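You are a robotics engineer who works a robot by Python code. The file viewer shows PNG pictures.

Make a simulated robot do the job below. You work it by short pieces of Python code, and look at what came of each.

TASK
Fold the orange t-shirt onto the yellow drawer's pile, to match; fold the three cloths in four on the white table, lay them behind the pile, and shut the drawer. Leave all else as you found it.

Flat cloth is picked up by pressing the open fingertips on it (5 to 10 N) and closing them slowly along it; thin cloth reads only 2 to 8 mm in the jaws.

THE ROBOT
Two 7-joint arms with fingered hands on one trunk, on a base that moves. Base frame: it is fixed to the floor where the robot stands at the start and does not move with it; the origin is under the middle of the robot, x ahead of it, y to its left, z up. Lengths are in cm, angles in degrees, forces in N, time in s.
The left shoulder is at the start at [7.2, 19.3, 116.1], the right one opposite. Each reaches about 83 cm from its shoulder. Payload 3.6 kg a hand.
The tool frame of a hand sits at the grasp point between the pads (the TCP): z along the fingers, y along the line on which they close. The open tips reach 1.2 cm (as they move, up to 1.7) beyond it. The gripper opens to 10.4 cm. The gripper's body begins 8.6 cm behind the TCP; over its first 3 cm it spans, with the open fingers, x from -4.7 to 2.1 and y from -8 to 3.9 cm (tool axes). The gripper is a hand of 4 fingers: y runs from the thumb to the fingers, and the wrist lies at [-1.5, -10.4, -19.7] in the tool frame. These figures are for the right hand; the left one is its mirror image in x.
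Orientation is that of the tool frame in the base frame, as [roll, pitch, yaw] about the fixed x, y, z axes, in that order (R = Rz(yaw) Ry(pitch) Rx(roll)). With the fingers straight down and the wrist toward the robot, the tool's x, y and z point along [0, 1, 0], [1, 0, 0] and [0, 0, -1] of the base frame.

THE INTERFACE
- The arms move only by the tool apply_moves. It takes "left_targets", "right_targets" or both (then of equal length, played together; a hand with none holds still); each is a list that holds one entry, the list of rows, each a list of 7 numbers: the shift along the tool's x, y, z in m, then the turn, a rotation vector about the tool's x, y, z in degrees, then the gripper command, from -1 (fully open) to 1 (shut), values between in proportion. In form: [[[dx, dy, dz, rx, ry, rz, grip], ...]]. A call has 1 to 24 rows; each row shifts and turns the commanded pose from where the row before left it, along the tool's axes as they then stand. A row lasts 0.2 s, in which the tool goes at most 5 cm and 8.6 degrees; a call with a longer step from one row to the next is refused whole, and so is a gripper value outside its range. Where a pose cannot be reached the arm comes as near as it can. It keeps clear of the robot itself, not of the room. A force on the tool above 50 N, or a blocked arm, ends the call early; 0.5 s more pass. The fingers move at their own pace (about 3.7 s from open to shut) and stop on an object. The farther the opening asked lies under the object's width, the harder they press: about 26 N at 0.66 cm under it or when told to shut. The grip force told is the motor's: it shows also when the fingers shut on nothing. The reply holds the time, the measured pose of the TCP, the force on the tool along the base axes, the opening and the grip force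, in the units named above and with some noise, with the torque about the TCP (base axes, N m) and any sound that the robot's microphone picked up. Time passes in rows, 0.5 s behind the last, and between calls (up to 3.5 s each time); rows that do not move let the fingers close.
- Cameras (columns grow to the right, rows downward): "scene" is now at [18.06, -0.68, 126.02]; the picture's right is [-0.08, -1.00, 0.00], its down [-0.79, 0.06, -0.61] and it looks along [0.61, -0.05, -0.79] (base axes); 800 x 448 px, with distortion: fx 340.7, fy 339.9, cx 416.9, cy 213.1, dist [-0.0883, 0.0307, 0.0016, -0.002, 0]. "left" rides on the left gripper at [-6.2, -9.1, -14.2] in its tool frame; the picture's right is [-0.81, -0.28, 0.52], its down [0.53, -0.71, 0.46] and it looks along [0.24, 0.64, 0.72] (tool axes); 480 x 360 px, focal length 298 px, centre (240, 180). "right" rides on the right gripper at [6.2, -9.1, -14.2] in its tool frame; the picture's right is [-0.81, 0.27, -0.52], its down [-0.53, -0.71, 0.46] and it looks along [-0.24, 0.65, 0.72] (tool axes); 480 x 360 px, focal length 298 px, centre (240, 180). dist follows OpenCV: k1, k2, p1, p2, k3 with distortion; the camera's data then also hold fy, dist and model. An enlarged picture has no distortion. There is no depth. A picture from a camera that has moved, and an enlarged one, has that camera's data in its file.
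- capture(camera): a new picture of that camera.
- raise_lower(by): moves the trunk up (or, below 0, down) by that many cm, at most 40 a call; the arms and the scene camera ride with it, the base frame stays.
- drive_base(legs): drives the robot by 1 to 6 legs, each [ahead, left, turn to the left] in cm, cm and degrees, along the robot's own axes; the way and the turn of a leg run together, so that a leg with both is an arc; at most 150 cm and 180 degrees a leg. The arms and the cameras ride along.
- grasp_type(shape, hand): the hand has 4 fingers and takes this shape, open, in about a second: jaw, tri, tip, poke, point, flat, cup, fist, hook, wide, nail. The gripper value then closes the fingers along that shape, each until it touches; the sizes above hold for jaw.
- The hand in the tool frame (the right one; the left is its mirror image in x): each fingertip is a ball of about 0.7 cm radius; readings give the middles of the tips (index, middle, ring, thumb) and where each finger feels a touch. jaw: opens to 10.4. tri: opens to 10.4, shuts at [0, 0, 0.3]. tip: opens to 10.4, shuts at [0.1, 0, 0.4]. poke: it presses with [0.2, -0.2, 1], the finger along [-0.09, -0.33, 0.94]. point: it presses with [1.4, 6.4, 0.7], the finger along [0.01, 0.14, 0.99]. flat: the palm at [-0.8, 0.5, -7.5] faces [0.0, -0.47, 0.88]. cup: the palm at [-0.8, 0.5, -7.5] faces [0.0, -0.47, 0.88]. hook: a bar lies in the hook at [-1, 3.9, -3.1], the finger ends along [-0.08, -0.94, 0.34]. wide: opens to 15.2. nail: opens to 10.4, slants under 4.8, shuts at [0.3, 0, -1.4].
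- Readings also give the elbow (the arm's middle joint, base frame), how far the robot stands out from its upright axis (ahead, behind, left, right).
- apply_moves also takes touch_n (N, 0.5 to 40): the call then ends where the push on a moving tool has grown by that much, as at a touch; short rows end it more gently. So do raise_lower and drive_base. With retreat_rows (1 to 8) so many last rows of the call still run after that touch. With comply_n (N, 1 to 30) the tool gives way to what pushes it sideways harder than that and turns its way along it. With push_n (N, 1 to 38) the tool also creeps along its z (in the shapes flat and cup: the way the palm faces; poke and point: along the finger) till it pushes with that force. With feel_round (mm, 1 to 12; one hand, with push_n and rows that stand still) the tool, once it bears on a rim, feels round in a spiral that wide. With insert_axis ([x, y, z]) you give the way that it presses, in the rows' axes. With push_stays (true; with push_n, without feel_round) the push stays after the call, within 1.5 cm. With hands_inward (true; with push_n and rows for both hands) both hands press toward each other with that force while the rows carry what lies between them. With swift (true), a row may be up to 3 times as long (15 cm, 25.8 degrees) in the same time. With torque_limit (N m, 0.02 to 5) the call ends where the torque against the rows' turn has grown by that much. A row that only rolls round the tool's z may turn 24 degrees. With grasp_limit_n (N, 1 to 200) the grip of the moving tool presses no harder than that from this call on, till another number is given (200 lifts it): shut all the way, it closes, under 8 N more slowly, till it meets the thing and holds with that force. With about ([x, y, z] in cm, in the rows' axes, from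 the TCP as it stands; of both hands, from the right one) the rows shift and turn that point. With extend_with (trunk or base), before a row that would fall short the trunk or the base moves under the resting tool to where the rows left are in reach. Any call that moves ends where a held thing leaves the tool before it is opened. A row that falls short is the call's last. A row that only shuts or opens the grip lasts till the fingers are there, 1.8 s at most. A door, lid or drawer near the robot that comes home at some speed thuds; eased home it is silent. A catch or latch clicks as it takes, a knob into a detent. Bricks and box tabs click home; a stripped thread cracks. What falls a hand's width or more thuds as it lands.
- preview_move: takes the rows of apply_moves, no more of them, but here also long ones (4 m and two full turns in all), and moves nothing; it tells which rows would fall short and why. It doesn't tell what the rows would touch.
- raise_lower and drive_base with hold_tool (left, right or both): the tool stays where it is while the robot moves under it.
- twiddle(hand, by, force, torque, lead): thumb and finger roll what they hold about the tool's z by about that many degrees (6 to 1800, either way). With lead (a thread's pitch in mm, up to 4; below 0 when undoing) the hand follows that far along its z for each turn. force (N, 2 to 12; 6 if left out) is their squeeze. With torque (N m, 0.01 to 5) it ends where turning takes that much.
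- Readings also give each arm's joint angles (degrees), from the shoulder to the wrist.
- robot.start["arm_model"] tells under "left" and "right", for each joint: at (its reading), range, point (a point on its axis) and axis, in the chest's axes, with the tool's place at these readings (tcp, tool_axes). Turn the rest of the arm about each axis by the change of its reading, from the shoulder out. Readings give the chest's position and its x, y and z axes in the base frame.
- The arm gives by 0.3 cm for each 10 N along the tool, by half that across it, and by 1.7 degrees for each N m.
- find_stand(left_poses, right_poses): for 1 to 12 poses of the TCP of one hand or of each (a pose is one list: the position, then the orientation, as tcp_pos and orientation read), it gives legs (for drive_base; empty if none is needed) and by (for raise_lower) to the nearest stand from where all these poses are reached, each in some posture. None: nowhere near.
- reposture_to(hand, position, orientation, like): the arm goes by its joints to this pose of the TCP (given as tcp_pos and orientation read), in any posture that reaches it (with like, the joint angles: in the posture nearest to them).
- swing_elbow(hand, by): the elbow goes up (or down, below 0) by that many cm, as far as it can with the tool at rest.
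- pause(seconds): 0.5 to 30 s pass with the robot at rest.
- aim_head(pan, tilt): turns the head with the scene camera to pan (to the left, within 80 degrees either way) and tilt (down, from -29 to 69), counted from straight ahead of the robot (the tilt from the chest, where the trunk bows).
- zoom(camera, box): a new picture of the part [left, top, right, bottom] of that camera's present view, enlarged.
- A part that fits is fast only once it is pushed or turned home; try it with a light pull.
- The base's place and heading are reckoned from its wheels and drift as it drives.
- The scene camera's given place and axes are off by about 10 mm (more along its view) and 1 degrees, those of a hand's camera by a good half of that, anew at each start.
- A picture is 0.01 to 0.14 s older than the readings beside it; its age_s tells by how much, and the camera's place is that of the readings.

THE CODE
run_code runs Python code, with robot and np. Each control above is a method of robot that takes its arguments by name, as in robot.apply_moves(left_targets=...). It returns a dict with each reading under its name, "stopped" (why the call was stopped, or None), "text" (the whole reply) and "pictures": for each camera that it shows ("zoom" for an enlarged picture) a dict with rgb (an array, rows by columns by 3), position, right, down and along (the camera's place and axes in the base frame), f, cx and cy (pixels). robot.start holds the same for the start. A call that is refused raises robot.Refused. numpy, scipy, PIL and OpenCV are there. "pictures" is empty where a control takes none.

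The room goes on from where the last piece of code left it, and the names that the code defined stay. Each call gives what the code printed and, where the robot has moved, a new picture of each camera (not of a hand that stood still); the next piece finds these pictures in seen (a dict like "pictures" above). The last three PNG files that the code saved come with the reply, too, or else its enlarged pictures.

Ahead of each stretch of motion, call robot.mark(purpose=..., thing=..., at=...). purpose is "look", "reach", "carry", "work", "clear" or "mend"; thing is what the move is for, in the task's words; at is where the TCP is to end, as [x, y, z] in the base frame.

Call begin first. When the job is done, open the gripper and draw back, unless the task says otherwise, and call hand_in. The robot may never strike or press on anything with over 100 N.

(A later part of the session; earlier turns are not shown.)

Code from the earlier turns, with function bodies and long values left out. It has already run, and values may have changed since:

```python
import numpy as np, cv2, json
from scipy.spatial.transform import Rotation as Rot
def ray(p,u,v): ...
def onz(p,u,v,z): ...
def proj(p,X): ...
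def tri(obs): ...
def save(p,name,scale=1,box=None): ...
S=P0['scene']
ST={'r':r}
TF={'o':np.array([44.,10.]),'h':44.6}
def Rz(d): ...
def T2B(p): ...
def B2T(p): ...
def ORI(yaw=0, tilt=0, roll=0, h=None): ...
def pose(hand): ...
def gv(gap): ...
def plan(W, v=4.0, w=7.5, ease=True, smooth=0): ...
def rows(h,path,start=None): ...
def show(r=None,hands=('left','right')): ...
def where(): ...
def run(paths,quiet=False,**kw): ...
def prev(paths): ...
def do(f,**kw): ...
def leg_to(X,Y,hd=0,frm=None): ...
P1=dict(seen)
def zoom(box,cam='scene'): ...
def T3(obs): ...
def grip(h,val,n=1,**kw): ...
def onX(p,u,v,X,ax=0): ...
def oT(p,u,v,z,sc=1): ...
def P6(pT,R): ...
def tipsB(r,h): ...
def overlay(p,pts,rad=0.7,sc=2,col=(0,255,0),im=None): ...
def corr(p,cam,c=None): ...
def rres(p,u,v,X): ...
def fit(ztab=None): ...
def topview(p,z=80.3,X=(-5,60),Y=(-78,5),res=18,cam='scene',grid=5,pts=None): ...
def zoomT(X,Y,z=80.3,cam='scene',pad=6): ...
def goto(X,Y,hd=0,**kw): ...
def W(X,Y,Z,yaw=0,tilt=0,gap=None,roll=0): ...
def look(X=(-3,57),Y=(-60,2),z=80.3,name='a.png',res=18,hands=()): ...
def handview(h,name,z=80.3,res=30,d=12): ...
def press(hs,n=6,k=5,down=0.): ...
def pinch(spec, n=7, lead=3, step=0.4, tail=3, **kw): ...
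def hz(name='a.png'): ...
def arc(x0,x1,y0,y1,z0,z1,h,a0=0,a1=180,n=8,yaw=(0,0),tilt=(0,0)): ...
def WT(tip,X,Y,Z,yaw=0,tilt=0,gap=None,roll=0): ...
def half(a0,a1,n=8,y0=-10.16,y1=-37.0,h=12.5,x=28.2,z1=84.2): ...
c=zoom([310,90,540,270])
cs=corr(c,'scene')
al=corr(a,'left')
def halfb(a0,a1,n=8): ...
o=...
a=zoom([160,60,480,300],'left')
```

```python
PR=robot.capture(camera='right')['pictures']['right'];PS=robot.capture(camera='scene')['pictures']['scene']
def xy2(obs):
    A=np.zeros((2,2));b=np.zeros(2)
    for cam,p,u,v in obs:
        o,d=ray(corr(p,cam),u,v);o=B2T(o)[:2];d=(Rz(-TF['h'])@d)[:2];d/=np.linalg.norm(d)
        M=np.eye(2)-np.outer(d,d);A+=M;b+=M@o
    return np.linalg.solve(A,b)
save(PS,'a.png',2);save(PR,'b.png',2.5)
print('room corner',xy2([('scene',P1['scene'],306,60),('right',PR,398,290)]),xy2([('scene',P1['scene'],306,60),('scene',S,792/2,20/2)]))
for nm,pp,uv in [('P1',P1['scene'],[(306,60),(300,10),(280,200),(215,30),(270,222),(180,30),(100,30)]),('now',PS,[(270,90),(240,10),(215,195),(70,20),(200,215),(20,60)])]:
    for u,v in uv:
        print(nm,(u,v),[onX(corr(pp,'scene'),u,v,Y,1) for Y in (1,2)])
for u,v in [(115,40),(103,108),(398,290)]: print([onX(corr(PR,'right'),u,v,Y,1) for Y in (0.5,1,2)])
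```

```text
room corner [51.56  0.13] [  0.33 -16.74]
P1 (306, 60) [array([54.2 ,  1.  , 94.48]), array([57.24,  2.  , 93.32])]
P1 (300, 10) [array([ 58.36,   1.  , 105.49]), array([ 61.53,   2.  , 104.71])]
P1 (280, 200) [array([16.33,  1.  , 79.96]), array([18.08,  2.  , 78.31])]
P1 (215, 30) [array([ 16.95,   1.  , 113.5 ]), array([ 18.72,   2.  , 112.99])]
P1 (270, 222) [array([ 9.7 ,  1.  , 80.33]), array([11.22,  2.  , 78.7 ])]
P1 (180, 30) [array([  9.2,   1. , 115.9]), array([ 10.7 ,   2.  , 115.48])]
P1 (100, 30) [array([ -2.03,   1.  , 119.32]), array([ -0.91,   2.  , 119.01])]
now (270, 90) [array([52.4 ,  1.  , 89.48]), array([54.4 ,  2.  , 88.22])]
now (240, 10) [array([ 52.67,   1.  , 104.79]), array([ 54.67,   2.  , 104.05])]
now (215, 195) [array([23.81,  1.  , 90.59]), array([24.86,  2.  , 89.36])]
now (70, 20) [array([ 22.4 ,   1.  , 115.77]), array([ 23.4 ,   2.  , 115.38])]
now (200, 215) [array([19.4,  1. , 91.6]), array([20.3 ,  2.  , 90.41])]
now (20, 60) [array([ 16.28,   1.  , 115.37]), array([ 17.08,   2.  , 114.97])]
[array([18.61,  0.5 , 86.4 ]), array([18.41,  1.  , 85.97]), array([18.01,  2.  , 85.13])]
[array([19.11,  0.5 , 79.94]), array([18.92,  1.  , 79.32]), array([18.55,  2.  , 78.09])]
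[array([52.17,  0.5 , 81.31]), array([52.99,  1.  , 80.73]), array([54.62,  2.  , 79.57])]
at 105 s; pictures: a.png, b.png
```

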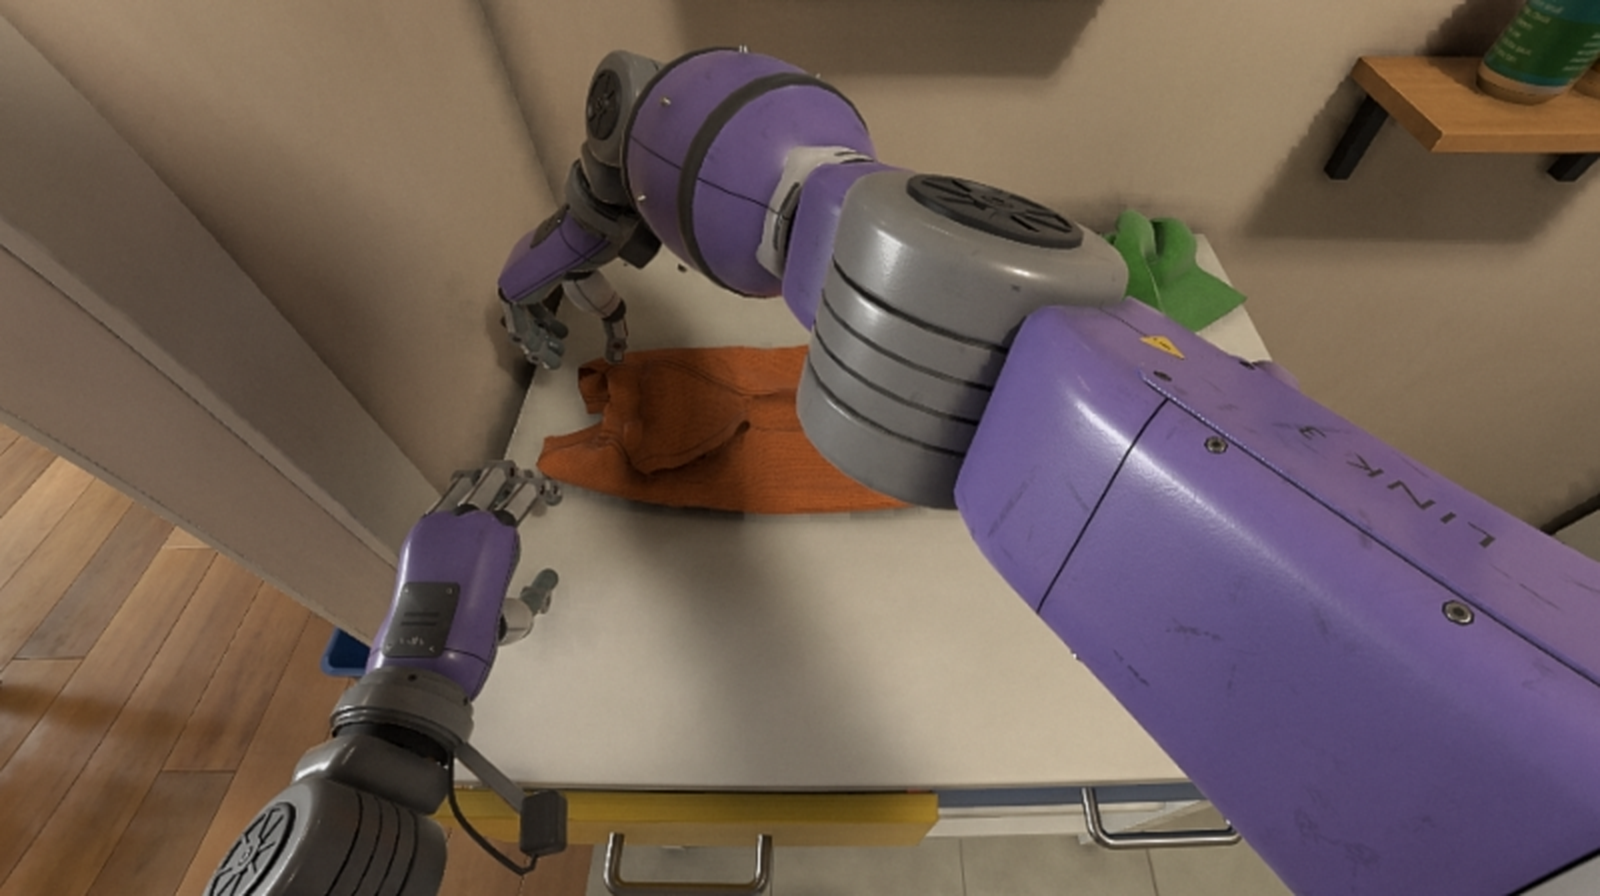

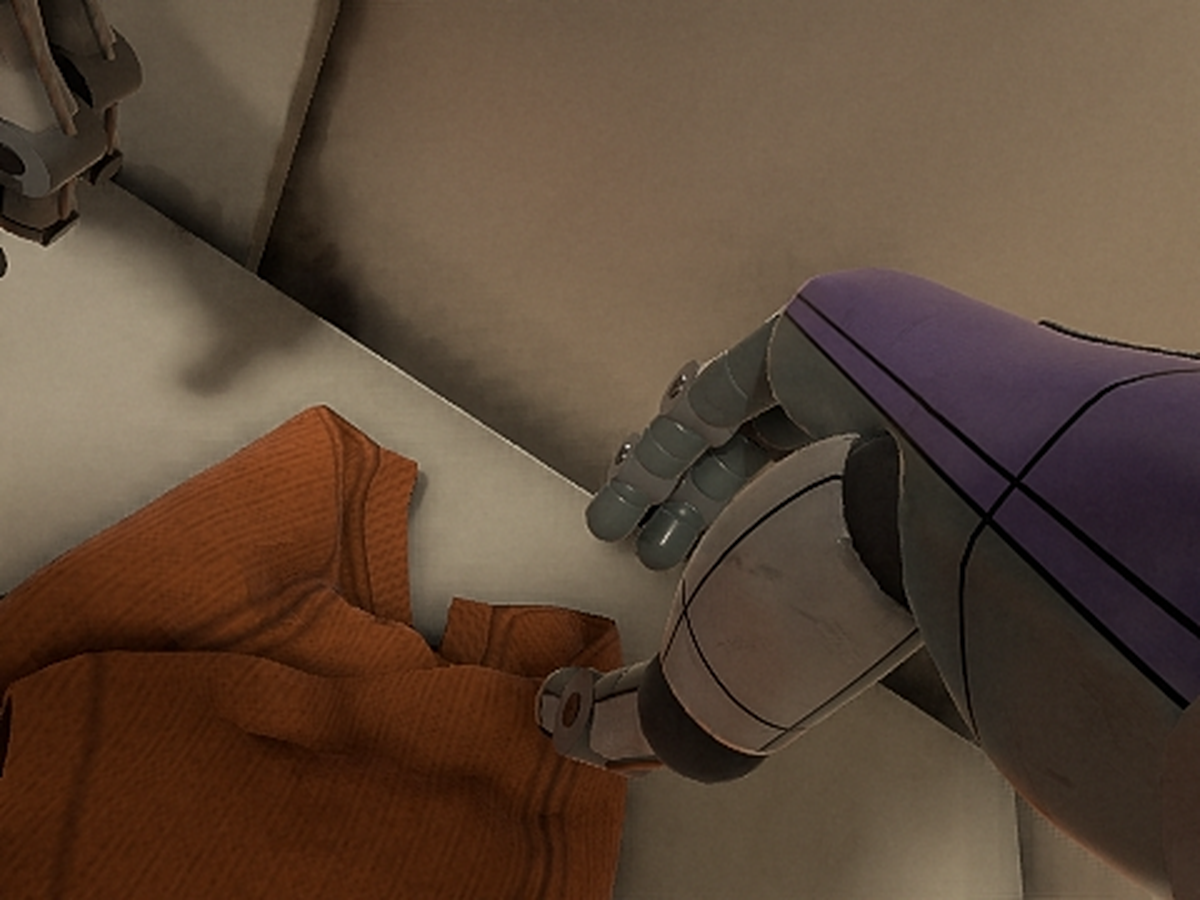

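```python
def asif(paths,X,Y,hd):
    x,y,h=ST['r']['robot x, y, heading'];o=T2B([X,Y,0]);Rd=Rz(h-(TF['h']+hd));n=np.array([x,y,0])
    return {k:[(Rd@(p-o)+n,Rd@R,g if g is not None else -1) for p,R,g in v] for k,v in paths.items()}
def WL(X,Y,Z,yaw,lean,gap=None,tilt=0):
    # lean: the whole hand turned about the table's X axis, wrist toward -Y
    R=Rz(TF['h'])@Rot.from_euler('x',lean,degrees=True).as_matrix()@Rz(-TF['h'])@ORI(yaw,tilt)
    return (T2B([X,Y,Z]),R,None if gap is None else (gv(gap) if gap>0 else 1.))
def half2(a0,a1,n,L0=(21.8,-5.1),R0_=(35.3,-6.8),mid=-23.15,z1=83.8,k=0.88):
    Lw=[];Rw=[]
    for a in np.linspace(a0,a1,n+1)[1:]:
        s=(1-np.cos(np.radians(a)))/2;sn=np.sin(np.radians(a))
        for o,(x,y),yaw,ln in ((Lw,L0,40-30*min(1,a/140),25*min(1,a/110)),(Rw,R0_,90,30*min(1,a/110))):
            r_=y-mid;o.append(WL(x,y-2*r_*s,82+(z1-82)*s+k*r_*sn,yaw,ln,0))
    return Lw,Rw
Lw,Rw=half2(0,180,12)
for st in [(-24.5,-31,20),(-24.5,-29,15)]:
    print(st)
    prev(asif({'left':[W(20,-7,86,25,10,3.6),W(23,-6.3,84,40,0,3.6),W(23,-6.3,81.3,40,0,3.6)]+Lw,'right':[W(32,-8,86,90,0,3.6),W(34.2,-7,84,90,0,3.6),W(34.2,-7,81.3,90,0,3.6)]+Rw},*st))
```

```text
(-24.5, -31, 20)
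left hand would fall short: row 12, 13, 14, 15 (row 12: joint 2, 6 at its end (1 is at the shoulder); short by 1.2 cm and 1.0 degrees; no clear posture reaches the last pose from here; it does with the base -7.1 cm ahead and -7.1 to the left; it does with the tool turned by [-7.0, -27.0, -10.0] degrees about the base axes; with extend_with the robot looks for a place from which the rows are in reach)
left fingertips at the last pose, as now bent (base frame): [[94.5, -17.6, 83.4], [93.7, -16.3, 84.1], [92.9, -15.2, 85.1], [89.2, -20.4, 83.3]]
right fingertips at the last pose, as now bent (base frame): [[102.1, -10.1, 84.5], [103.5, -9.2, 84.6], [105.1, -8.6, 84.8], [104.2, -13.5, 82.3]]
(-24.5, -29, 15)
left hand would fall short: row 13, 14, 15 (row 13: joint 2, 6 at its end (1 is at the shoulder); short by 4.3 cm and 1.0 degrees; no clear posture reaches the last pose from here; it does with the base -7.1 cm ahead and -7.1 to the left; it does with the tool turned by [-12.0, -9.0, -1.0] degrees about the base axes; with extend_with the robot looks for a place from which the rows are in reach)
left fingertips at the last pose, as now bent (base frame): [[94.3, -15.1, 83.4], [93.4, -13.9, 84.1], [92.6, -12.9, 85.1], [89.3, -18.3, 83.3]]
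right fingertips at the last pose, as now bent (base frame): [[101.2, -7.0, 84.5], [102.6, -6.0, 84.6], [104.1, -5.2, 84.9], [103.7, -10.1, 82.3]]
at 105 s; pictures: scene
```

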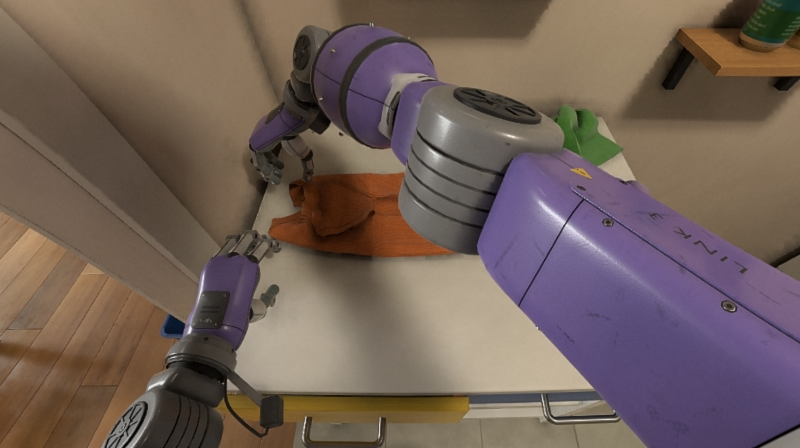

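```python
def half2(a0,a1,n,L0=(21.8,-5.1),R0_=(35.3,-6.8),mid=-23.15,z1=83.8,k=0.88,yE=0,lE=15,tE=15,z0=82):
    Lw=[];Rw=[]
    for a in np.linspace(a0,a1,n+1)[1:]:
        s=(1-np.cos(np.radians(a)))/2;sn=np.sin(np.radians(a))
        for o,(x,y),yaw,ln,tl in ((Lw,L0,40+(yE-40)*min(1,a/140),lE*min(1,a/110),tE*min(1,a/90)),(Rw,R0_,90,30*min(1,a/110),0)):
            r_=y-mid;o.append(WL(x,y-2*r_*s,z0+(z1-z0)*s+k*r_*sn,yaw,ln,0,tl))
    return Lw,Rw
def pv(paths):
    RW={h:rows(h,p) for h,p in paths.items()}
    t=robot.preview_move(**{h+'_targets':[RW[h]] for h in RW})['text']
    return '\n'.join(l[:230] for l in t.split('\n') if 'fingertips' not in l)
for st in [(-24.5,-31,20),(-24.5,-34,22)]:
  for yE,lE,tE in [(10,20,15),(0,15,15),(-10,10,15),(10,10,10)]:
    Lw,Rw=half2(0,180,12,yE=yE,lE=lE,tE=tE)
    print(st,yE,lE,tE,pv(asif({'left':[W(20,-7,86,25,10,3.6),W(23,-6.3,84,40,0,3.6),W(23,-6.3,81.3,40,0,3.6)]+Lw,'right':[W(32,-8,86,90,0,3.6),W(34.2,-7,84,90,0,3.6),W(34.2,-7,81.3,90,0,3.6)]+Rw},*st)))
```

```text
(-24.5, -31, 20) 10 20 15 left hand would fall short: row 13, 14, 15 (row 13: joint 2, 6 at its end (1 is at the shoulder); short by 1.1 cm and 0.0 degrees; no clear posture reaches the last pose from here; it does with the base -7.1 cm ahead and -7.1 to t
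(-24.5, -31, 20) 0 15 15 every row is in reach
(-24.5, -31, 20) -10 10 15 every row is in reach
(-24.5, -31, 20) 10 10 10 every row is in reach
(-24.5, -34, 22) 10 20 15 every row is in reach
(-24.5, -34, 22) 0 15 15 every row is in reach
(-24.5, -34, 22) -10 10 15 every row is in reach
(-24.5, -34, 22) 10 10 10 every row is in reach
at 105 s; pictures: scene
```

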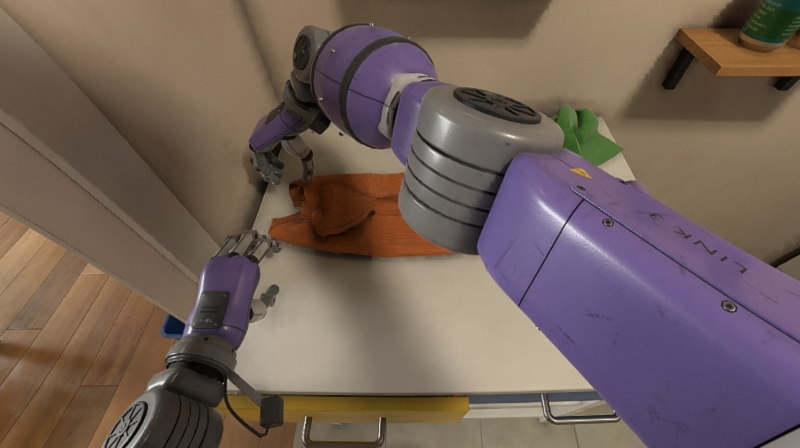

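```python
robot.mark(purpose='reach',thing='orange t-shirt',at=T2B([34.2,-7,81.3]).tolist())
goto(-24.5,-33.5,22,hold_tool='both')
look(X=(10,50),Y=(-55,2),res=24,hands=('right',));
```

```text
t 109.1 stopped: None
  left T [14.54 -8.05 84.97] yaw,tilt,roll [-0.2 42.1  0.1] F [-0.3  0.1  0.2] gap 4.46 gf 0.1 elb [-34.   4.  91.] q [ 18.  39. -29. 131. -23. -30.  50.]
  right T [31.69 -7.18 85.83] yaw,tilt,roll [89.8 -0.2 -0.3] F [ 0.1 -0.2  0.2] gap 3.58 gf 0.0 elb [ 19. -43. 108.] q [102.  16. -80.  62.  90. -53. -28.]
robot T [-23.83 -33.01] hd 21.5 chest [-19.13 -31.35 117.06] bow 28.7 travel [-39.4, 14.2] out [67.0, 26.0, 45.0, 32.0] head [0.0, 52.0]
at 109 s; pictures: scene, a.png
```

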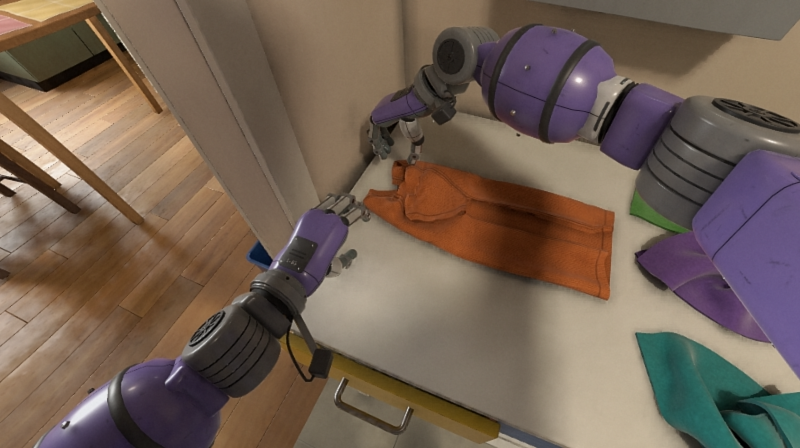

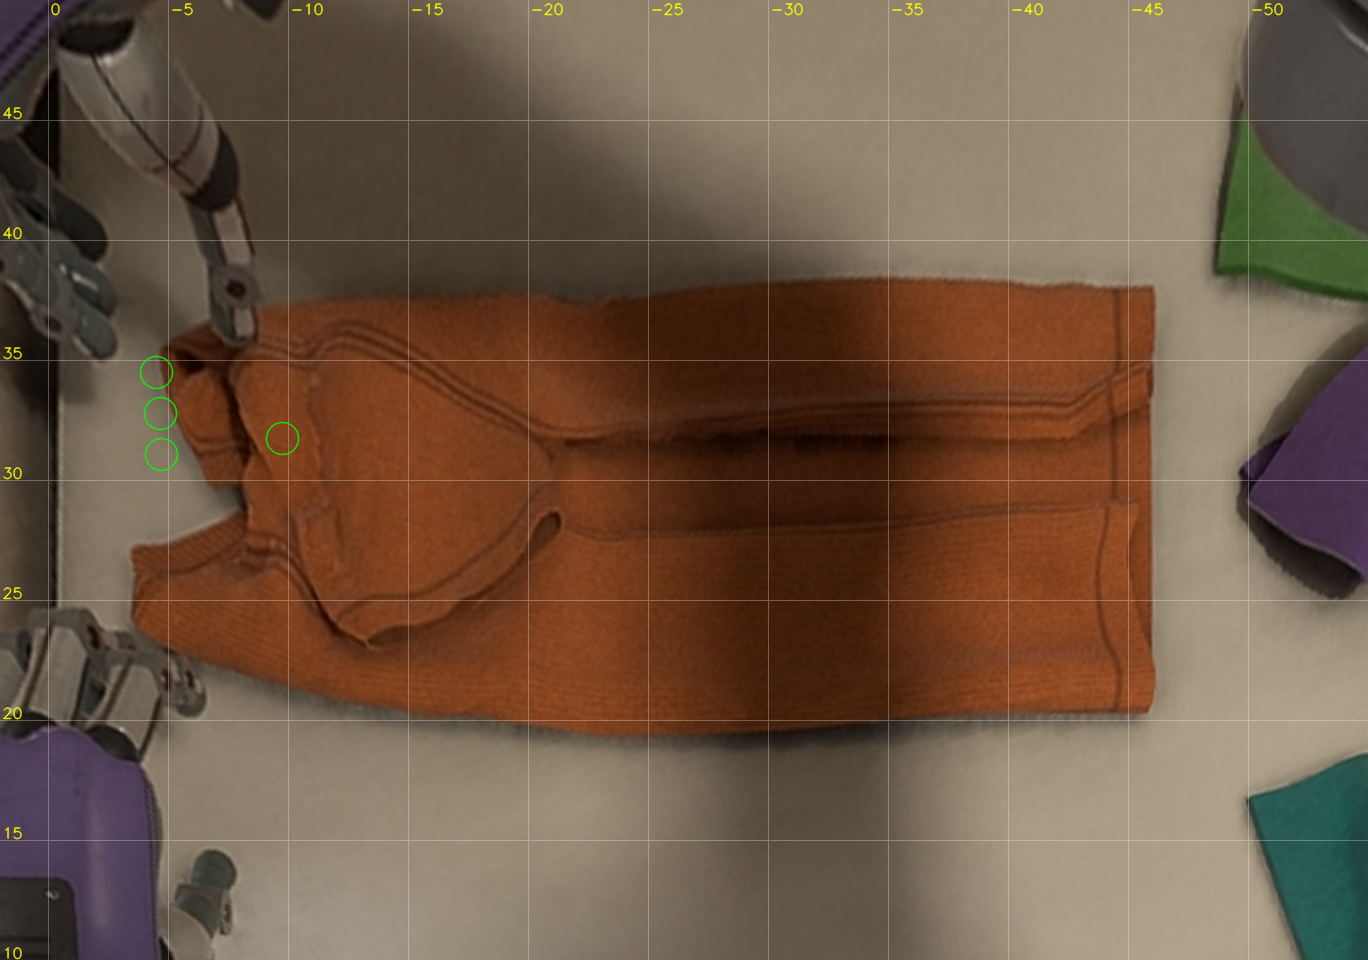

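```python
pl=plan({'left':[W(20,-7.5,86,22,15,3.6),W(23.0,-6.7,84,40,0,3.4)],'right':[W(33,-7.3,85.8,90,0,3.4),W(34.3,-7.4,84.6,90,0,3.4)]},smooth=1)
t=pv(pl);print(t)
if 'short' not in t:
    run(pl);handview('left','a.png',z=81.0);handview('right','b.png',z=81.0);look(X=(15,42),Y=(-25,2),res=36,z=81,hands=('left','right'),name='c.png')
```

```text
every row is in reach
t 111.6 stopped: None
  left T [22.96 -6.67 83.99] yaw,tilt,roll [40.   0.1  0.1] F [ 0.1 -0.1  0.3] gap 3.44 gf 0.0 elb [-10.  -2.  91.] q [  59.   11.  -38.  107.   -3. -103.   53.]
  right T [34.26 -7.43 84.63] yaw,tilt,roll [89.8 -0.2 -0.3] F [ 0.2 -0.3  0.3] gap 3.38 gf 0.0 elb [ 19. -41. 107.] q [102.  12. -78.  52.  93. -55. -38.]
  | left joints allow a turn about the tool's z of: [220.0, -50.0]
  | right joints allow a turn about the tool's z of: [70.0, -20.0]
at 112 s; pictures: scene, right, left, a.png, b.png, c.png
```

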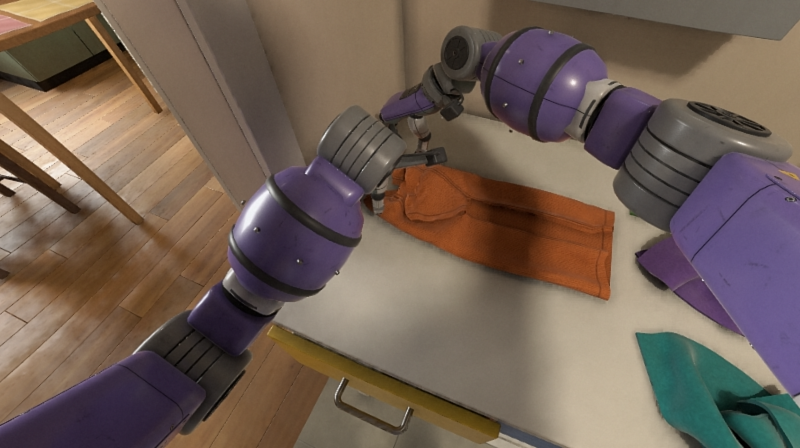

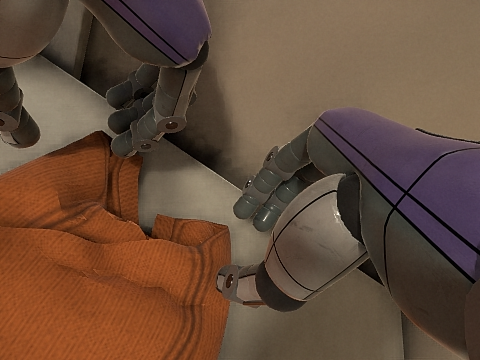

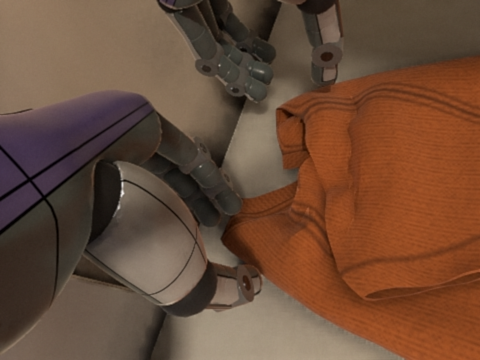

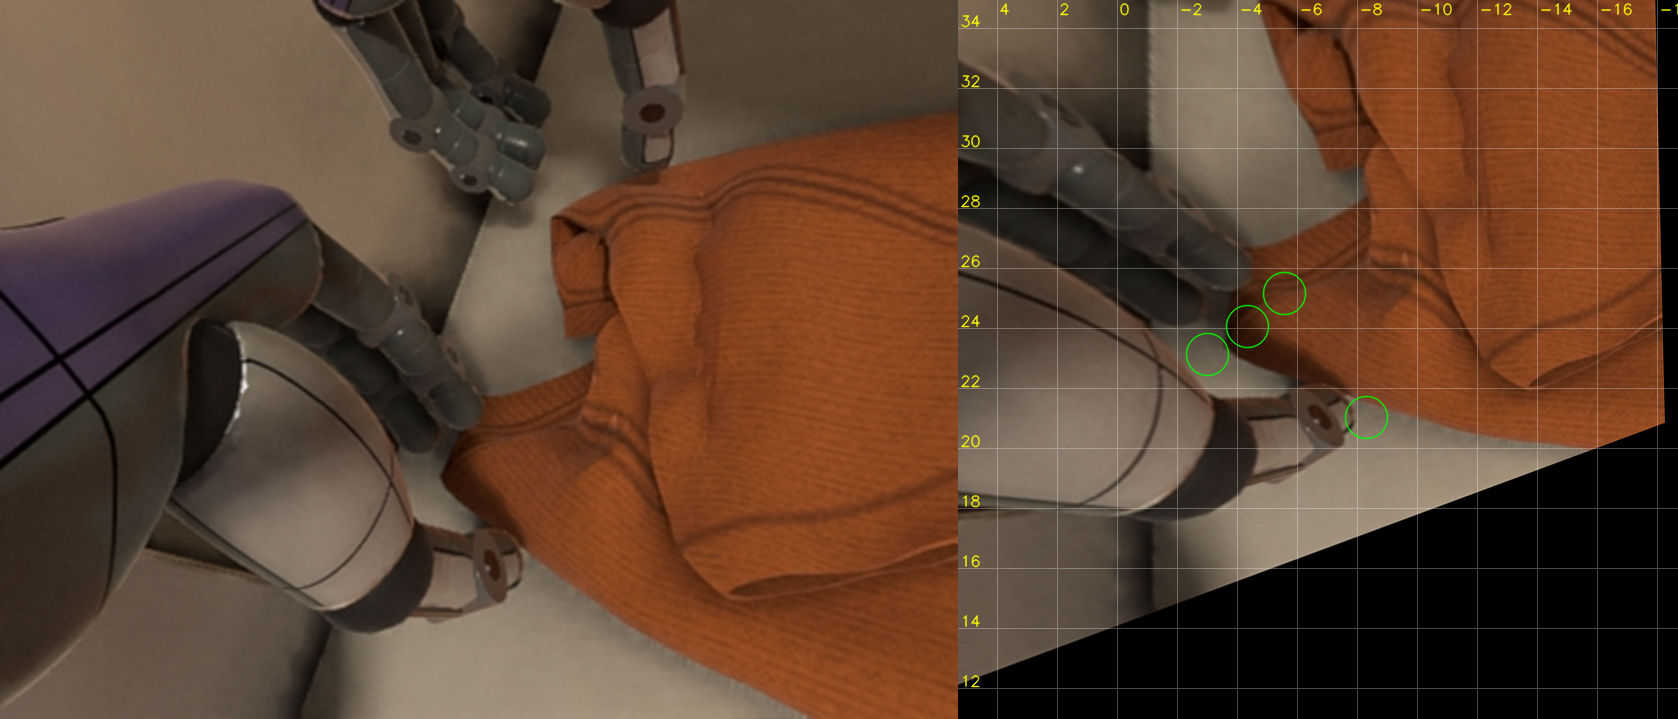

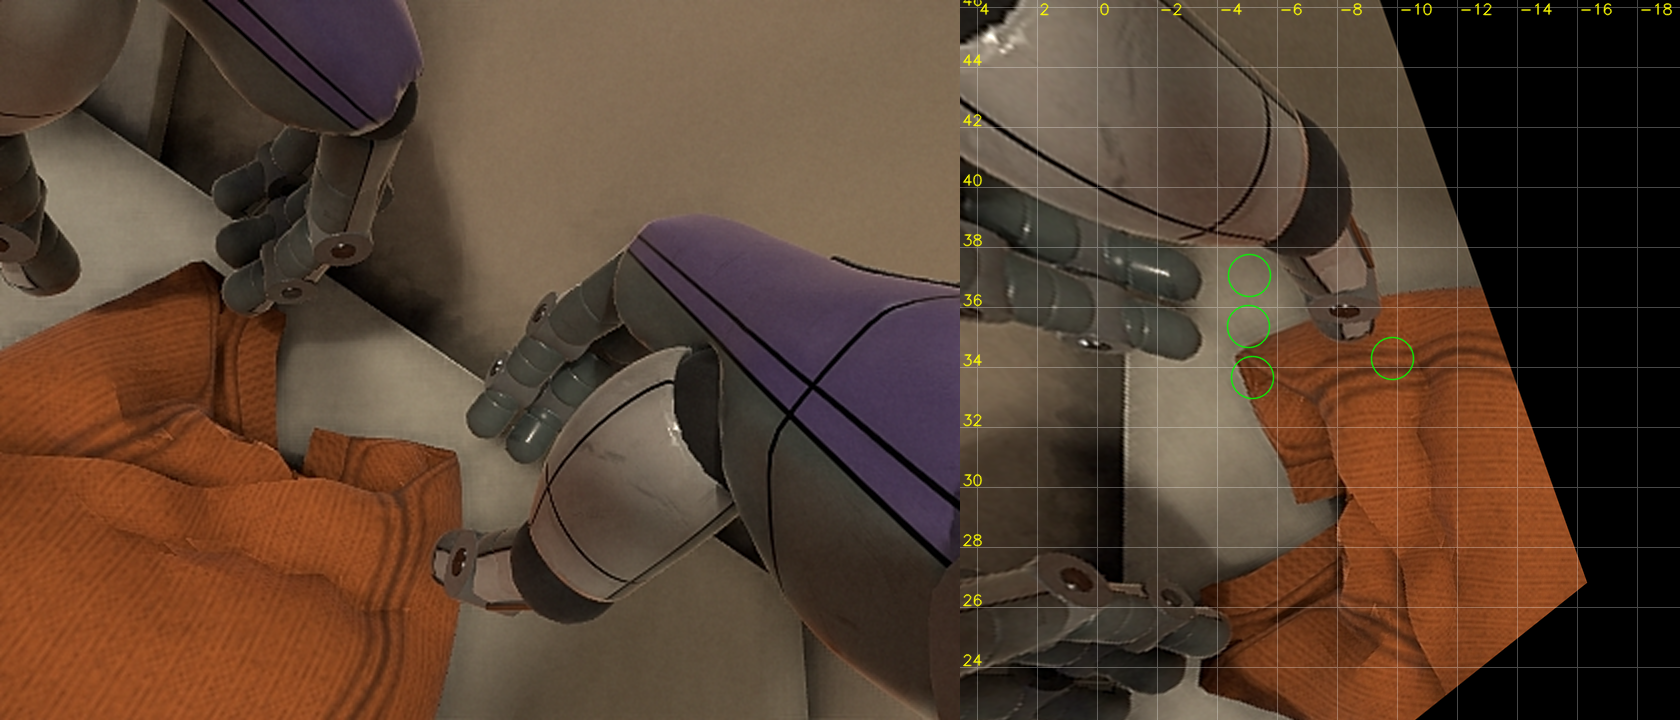

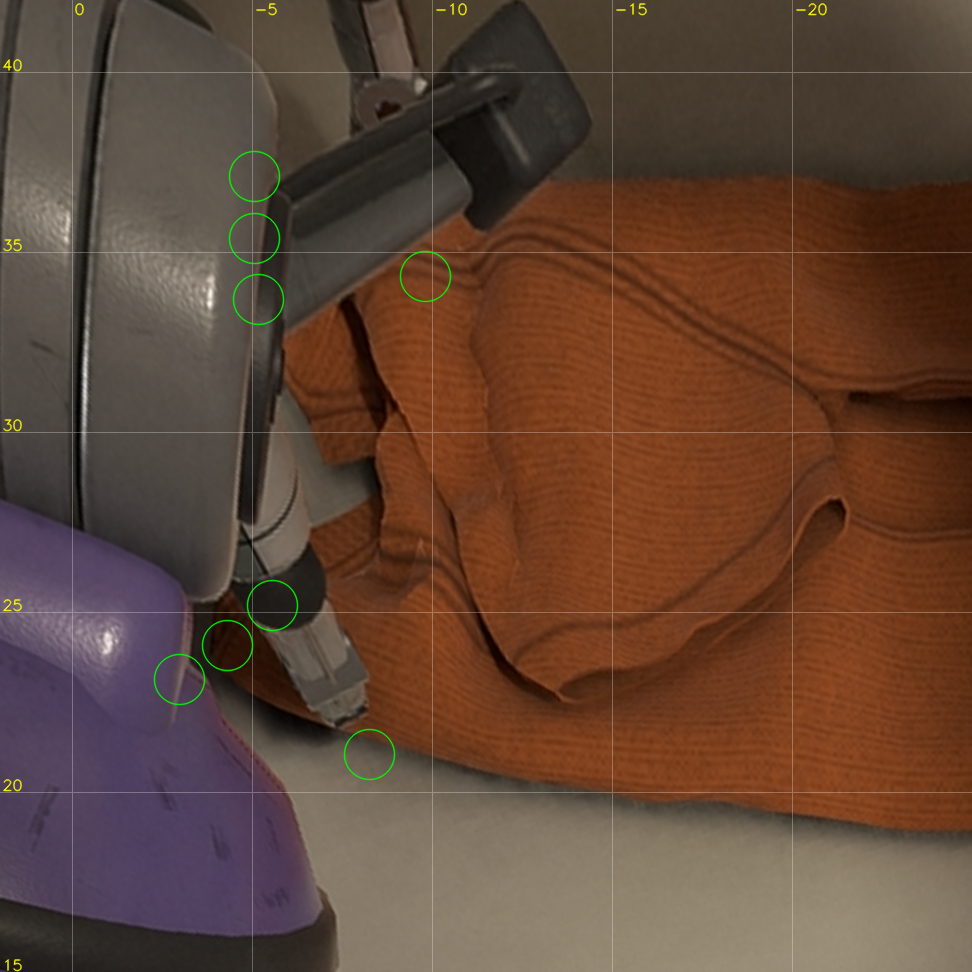

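```python
robot.mark(purpose='work',thing='orange t-shirt',at=T2B([33.8,-9,81.4]).tolist())
run(plan({'left':[W(23.9,-7.1,83.2,40,0,3.4),W(24.0,-7.1,81.85,40,0,3.4)],'right':[W(33.8,-8.1,83.8,90,0,3.4),W(33.8,-8.1,81.95,90,0,3.4)]},v=1.0))
pinch({'left':(3.4,-0.2),'right':(3.4,-0.5)},n=6,lead=5,grasp_limit_n=13)
print(ST['r']['left_fingertips'],ST['r']['right_fingertips'])
def hz(name='a.png',bl=[130,60,430,340],br=[60,100,360,360]):
    a=zoom(bl,'left');b=zoom(br,'right')
    save(np.hstack([a['rgb'],b['rgb']]),name,1.9)
hz()
```

```text
t 113.1 stopped: None
  left T [24.06 -7.12 81.89] yaw,tilt,roll [39.9 -0.  -0.2] F [-0.4  0.1  0.7] gap 3.44 gf 0.0 elb [-10.  -2.  91.] q [ 60.  12. -41. 102.  -1. -98.  57.]
  right T [33.84 -8.05 81.94] yaw,tilt,roll [90.3  0.1  0.3] F [ 0.2 -0.2  0.7] gap 3.38 gf 0.0 elb [ 18. -41. 106.] q [ 98.  12. -78.  51.  94. -53. -41.]
  | left joints allow a turn about the tool's z of: [170.0, -40.0]
  | right joints allow a turn about the tool's z of: [60.0, -20.0]
t 116.8 stopped: None
  left T [23.61 -7.48 81.27] yaw,tilt,roll [39.9  0.3 -0.4] F [1.  1.2 7. ] gap 1.12 gf 12.7 elb [-10.  -2.  91.] q [ 59.  12. -42. 103.  -2. -98.  57.]
  right T [33.74 -9.38 81.26] yaw,tilt,roll [90.4  0.4  0.3] F [0.1 1.4 6.3] gap 1.32 gf 13.3 elb [ 18. -43. 105.] q [ 97.  15. -77.  54.  93. -52. -41.]
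  | left_mean force: [0.07, 1.69, 6.73]
  | right_mean force: [-0.91, 1.11, 6.44]
  | left joints allow a turn about the tool's z of: [180.0, -50.0]
  | right joints allow a turn about the tool's z of: [60.0, -20.0]
[[-0.57, 1.15, 0.25], [1.16, 1.1, 0.28], [2.65, 0.74, 0.11], [-0.12, -0.53, -0.02]] [[0.63, 1.37, 0.36], [-1.13, 1.24, 0.3], [-2.83, 0.89, 0.11], [-0.03, -0.44, -0.07]]
at 117 s; pictures: scene, right, left, a.png
```

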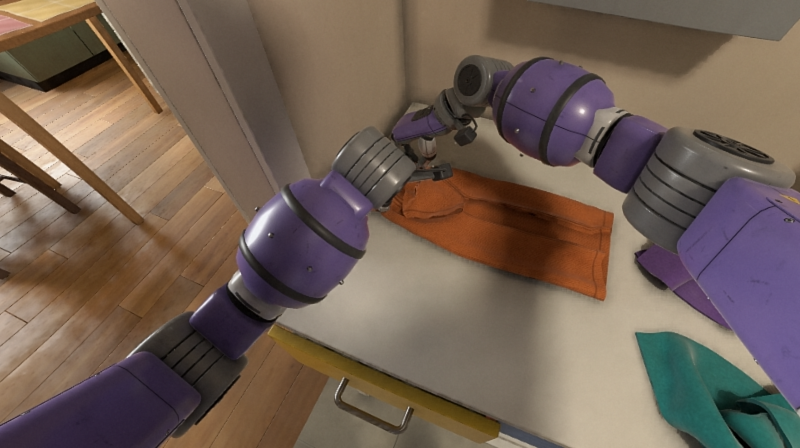

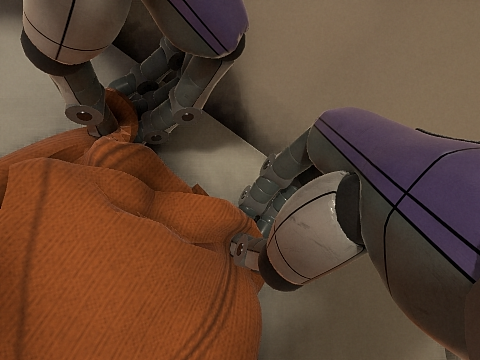

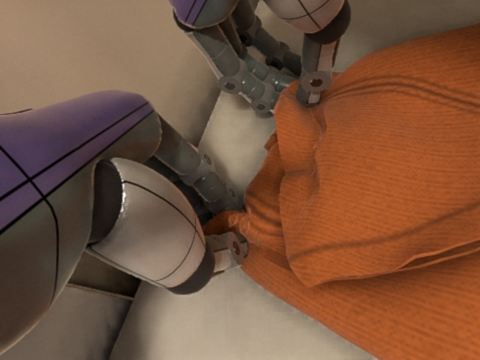

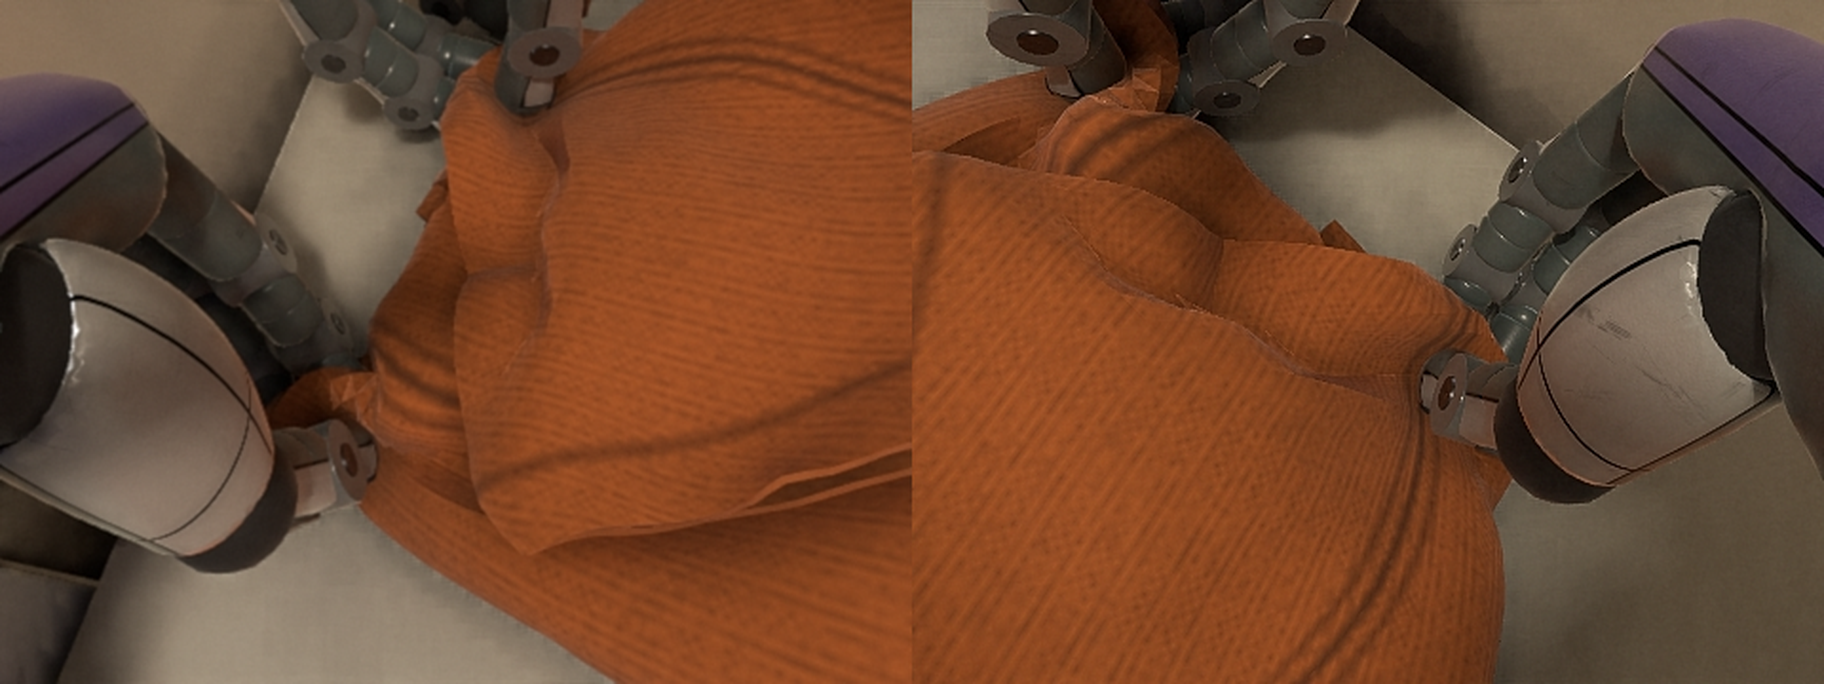

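```python
run(plan({'left':[W(23.1,-7.3,83.0,40)],'right':[W(34.0,-9.1,83.0,90)]},v=0.9))
run(plan({'left':[W(21.4,-7.3,85.2,40)],'right':[W(35.2,-9.0,85.2,90)]},v=0.7),touch_n=2.5)
hz();look(X=(10,50),Y=(-55,2),res=24,name='b.png');
```

```text
t 118.3 stopped: None
  left T [23.11 -7.3  82.74] yaw,tilt,roll [39.9 -0.2  0.3] F [ 0.2  0.2 -0.5] gap 0.76 gf 12.8 elb [-10.  -2.  91.] q [  60.   12.  -41.  105.   -2. -101.   56.]
  right T [34.05 -9.2  82.68] yaw,tilt,roll [89.9 -0.2  0.1] F [-0.1 -0.4  0.3] gap 1.08 gf 12.6 elb [ 19. -43. 106.] q [ 99.  15. -77.  54.  92. -54. -38.]
  | left joints allow a turn about the tool's z of: [220.0, -50.0]
  | right joints allow a turn about the tool's z of: [70.0, -20.0]
t 120.3 stopped: None
  left T [21.37 -7.31 85.16] yaw,tilt,roll [39.9 -0.2  0.3] F [ 0.4 -0.1 -0.4] gap 0.36 gf 13.3 elb [-10.  -1.  91.] q [  60.   13.  -40.  111.   -1. -107.   55.]
  right T [35.21 -9.01 85.21] yaw,tilt,roll [89.8 -0.  -0.2] F [ 0.  -0.3  0.2] gap 0.7 gf 13.1 elb [ 19. -42. 107.] q [101.  14. -76.  52.  93. -56. -39.]
  | left joints allow a turn about the tool's z of: [240.0, -50.0]
  | right joints allow a turn about the tool's z of: [80.0, -20.0]
at 120 s; pictures: scene, right, left, a.png, b.png
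```

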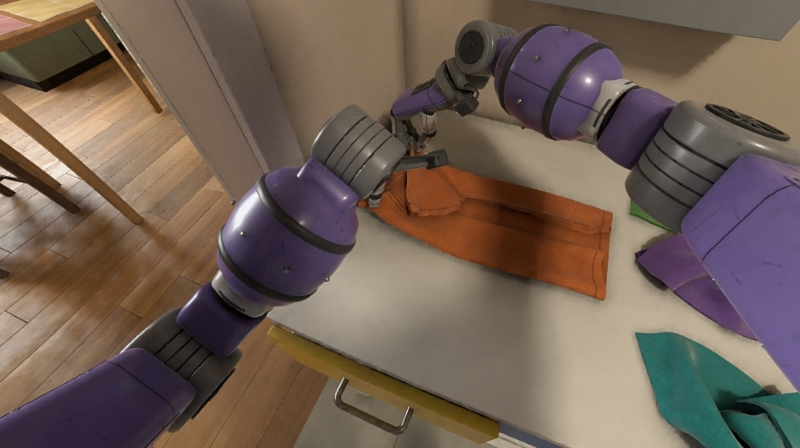

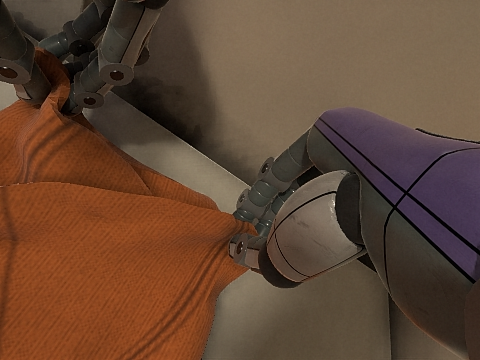

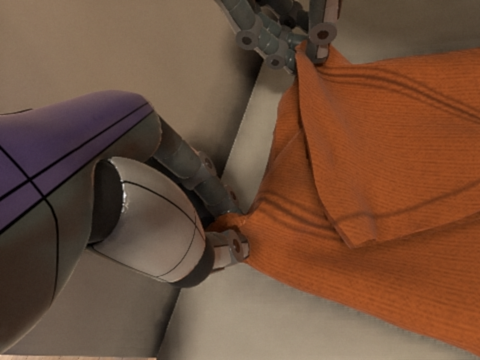

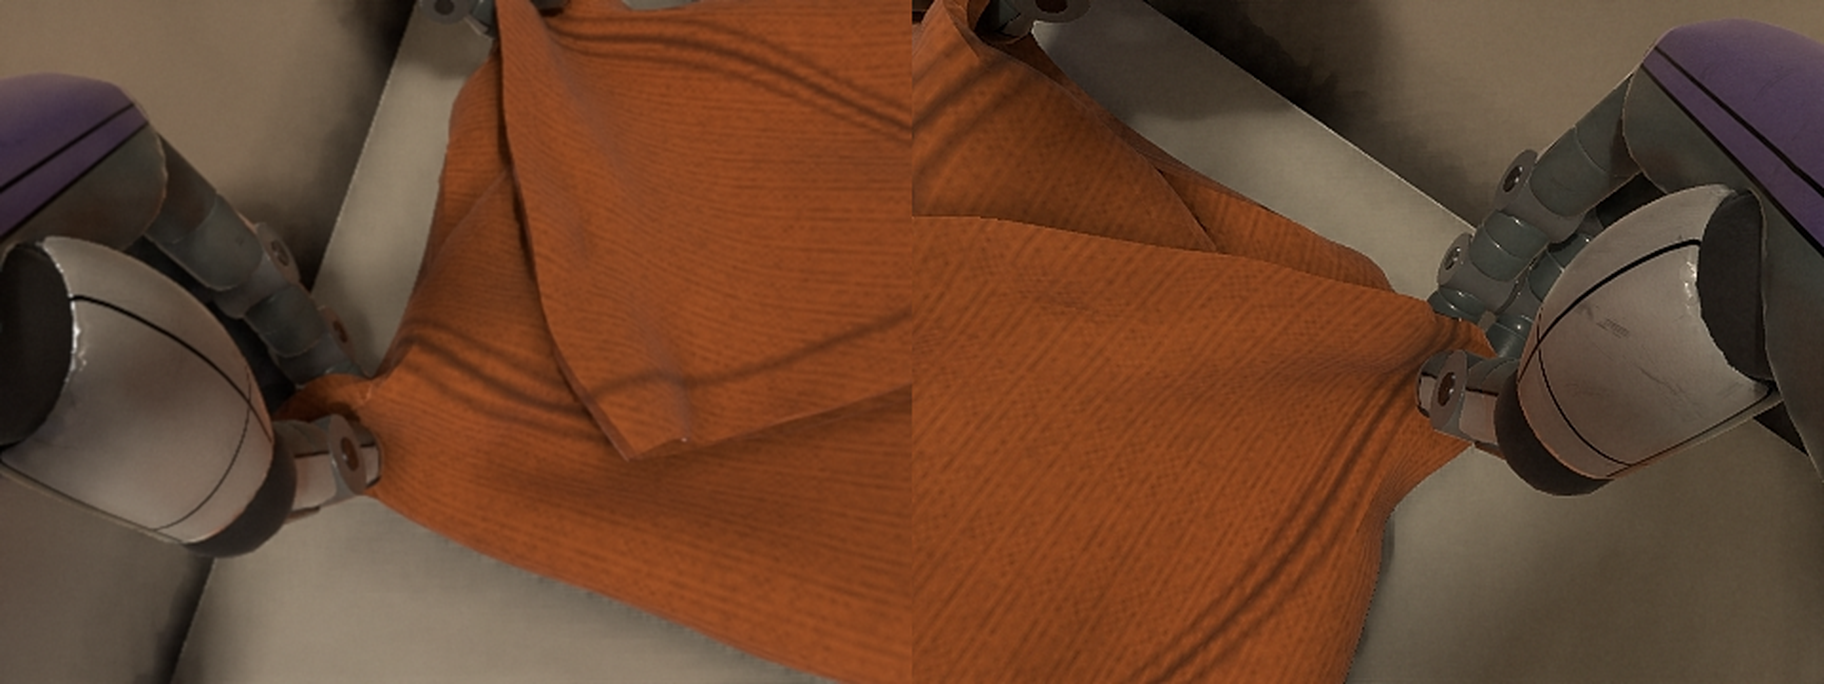

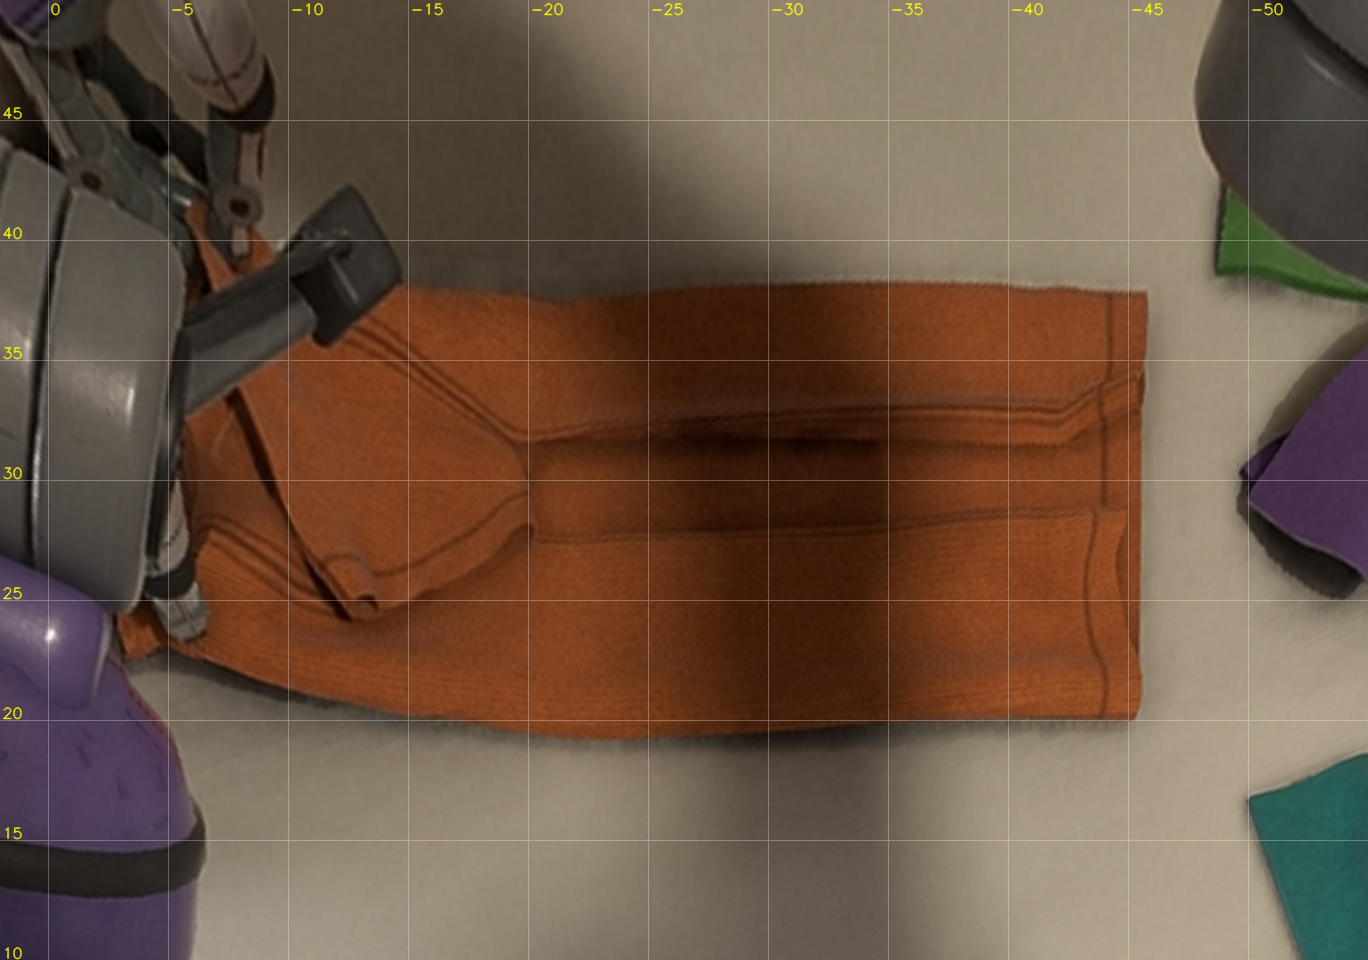

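```python
H2=dict(L0=(21.5,-7.1),R0_=(35.1,-8.8),mid=-23.05,z1=83.8,k=0.9,yE=10,lE=20,tE=15,z0=81.6)
Lw,Rw=half2(15,125,9,**H2)
pl=plan({'left':Lw,'right':Rw},v=2.2)
t=pv(pl);print(t)
if 'short' not in t:
    robot.mark(purpose='work',thing='orange t-shirt',at=T2B([35.1,-37.3,83.8]).tolist())
    run(pl);c=zoom([400,90,680,320]);save(c,'a.png',2);hz('b.png')
```

```text
every row is in reach
t 124.1 stopped: None
  left T [ 21.57 -32.21  95.24] yaw,tilt,roll [ 7.7 18.8 20.2] F [0.1 0.2 0. ] gap 0.32 gf 13.2 elb [ -2. -17.  94.] q [  68.  -18.  -70.  104.  -28. -115.   38.]
  right T [ 35.14 -31.23  93.86] yaw,tilt,roll [90.  30.   0.2] F [ 0.2 -0.7  0.7] gap 0.72 gf 12.5 elb [ 13. -67. 106.] q [ 77.  58. -48.  85. 129. -55. -69.]
  | left joints allow a turn about the tool's z of: [160.0, -10.0]
  | right joints allow a turn about the tool's z of: [30.0, -120.0]
at 125 s; pictures: scene, right, left, a.png, b.png
```

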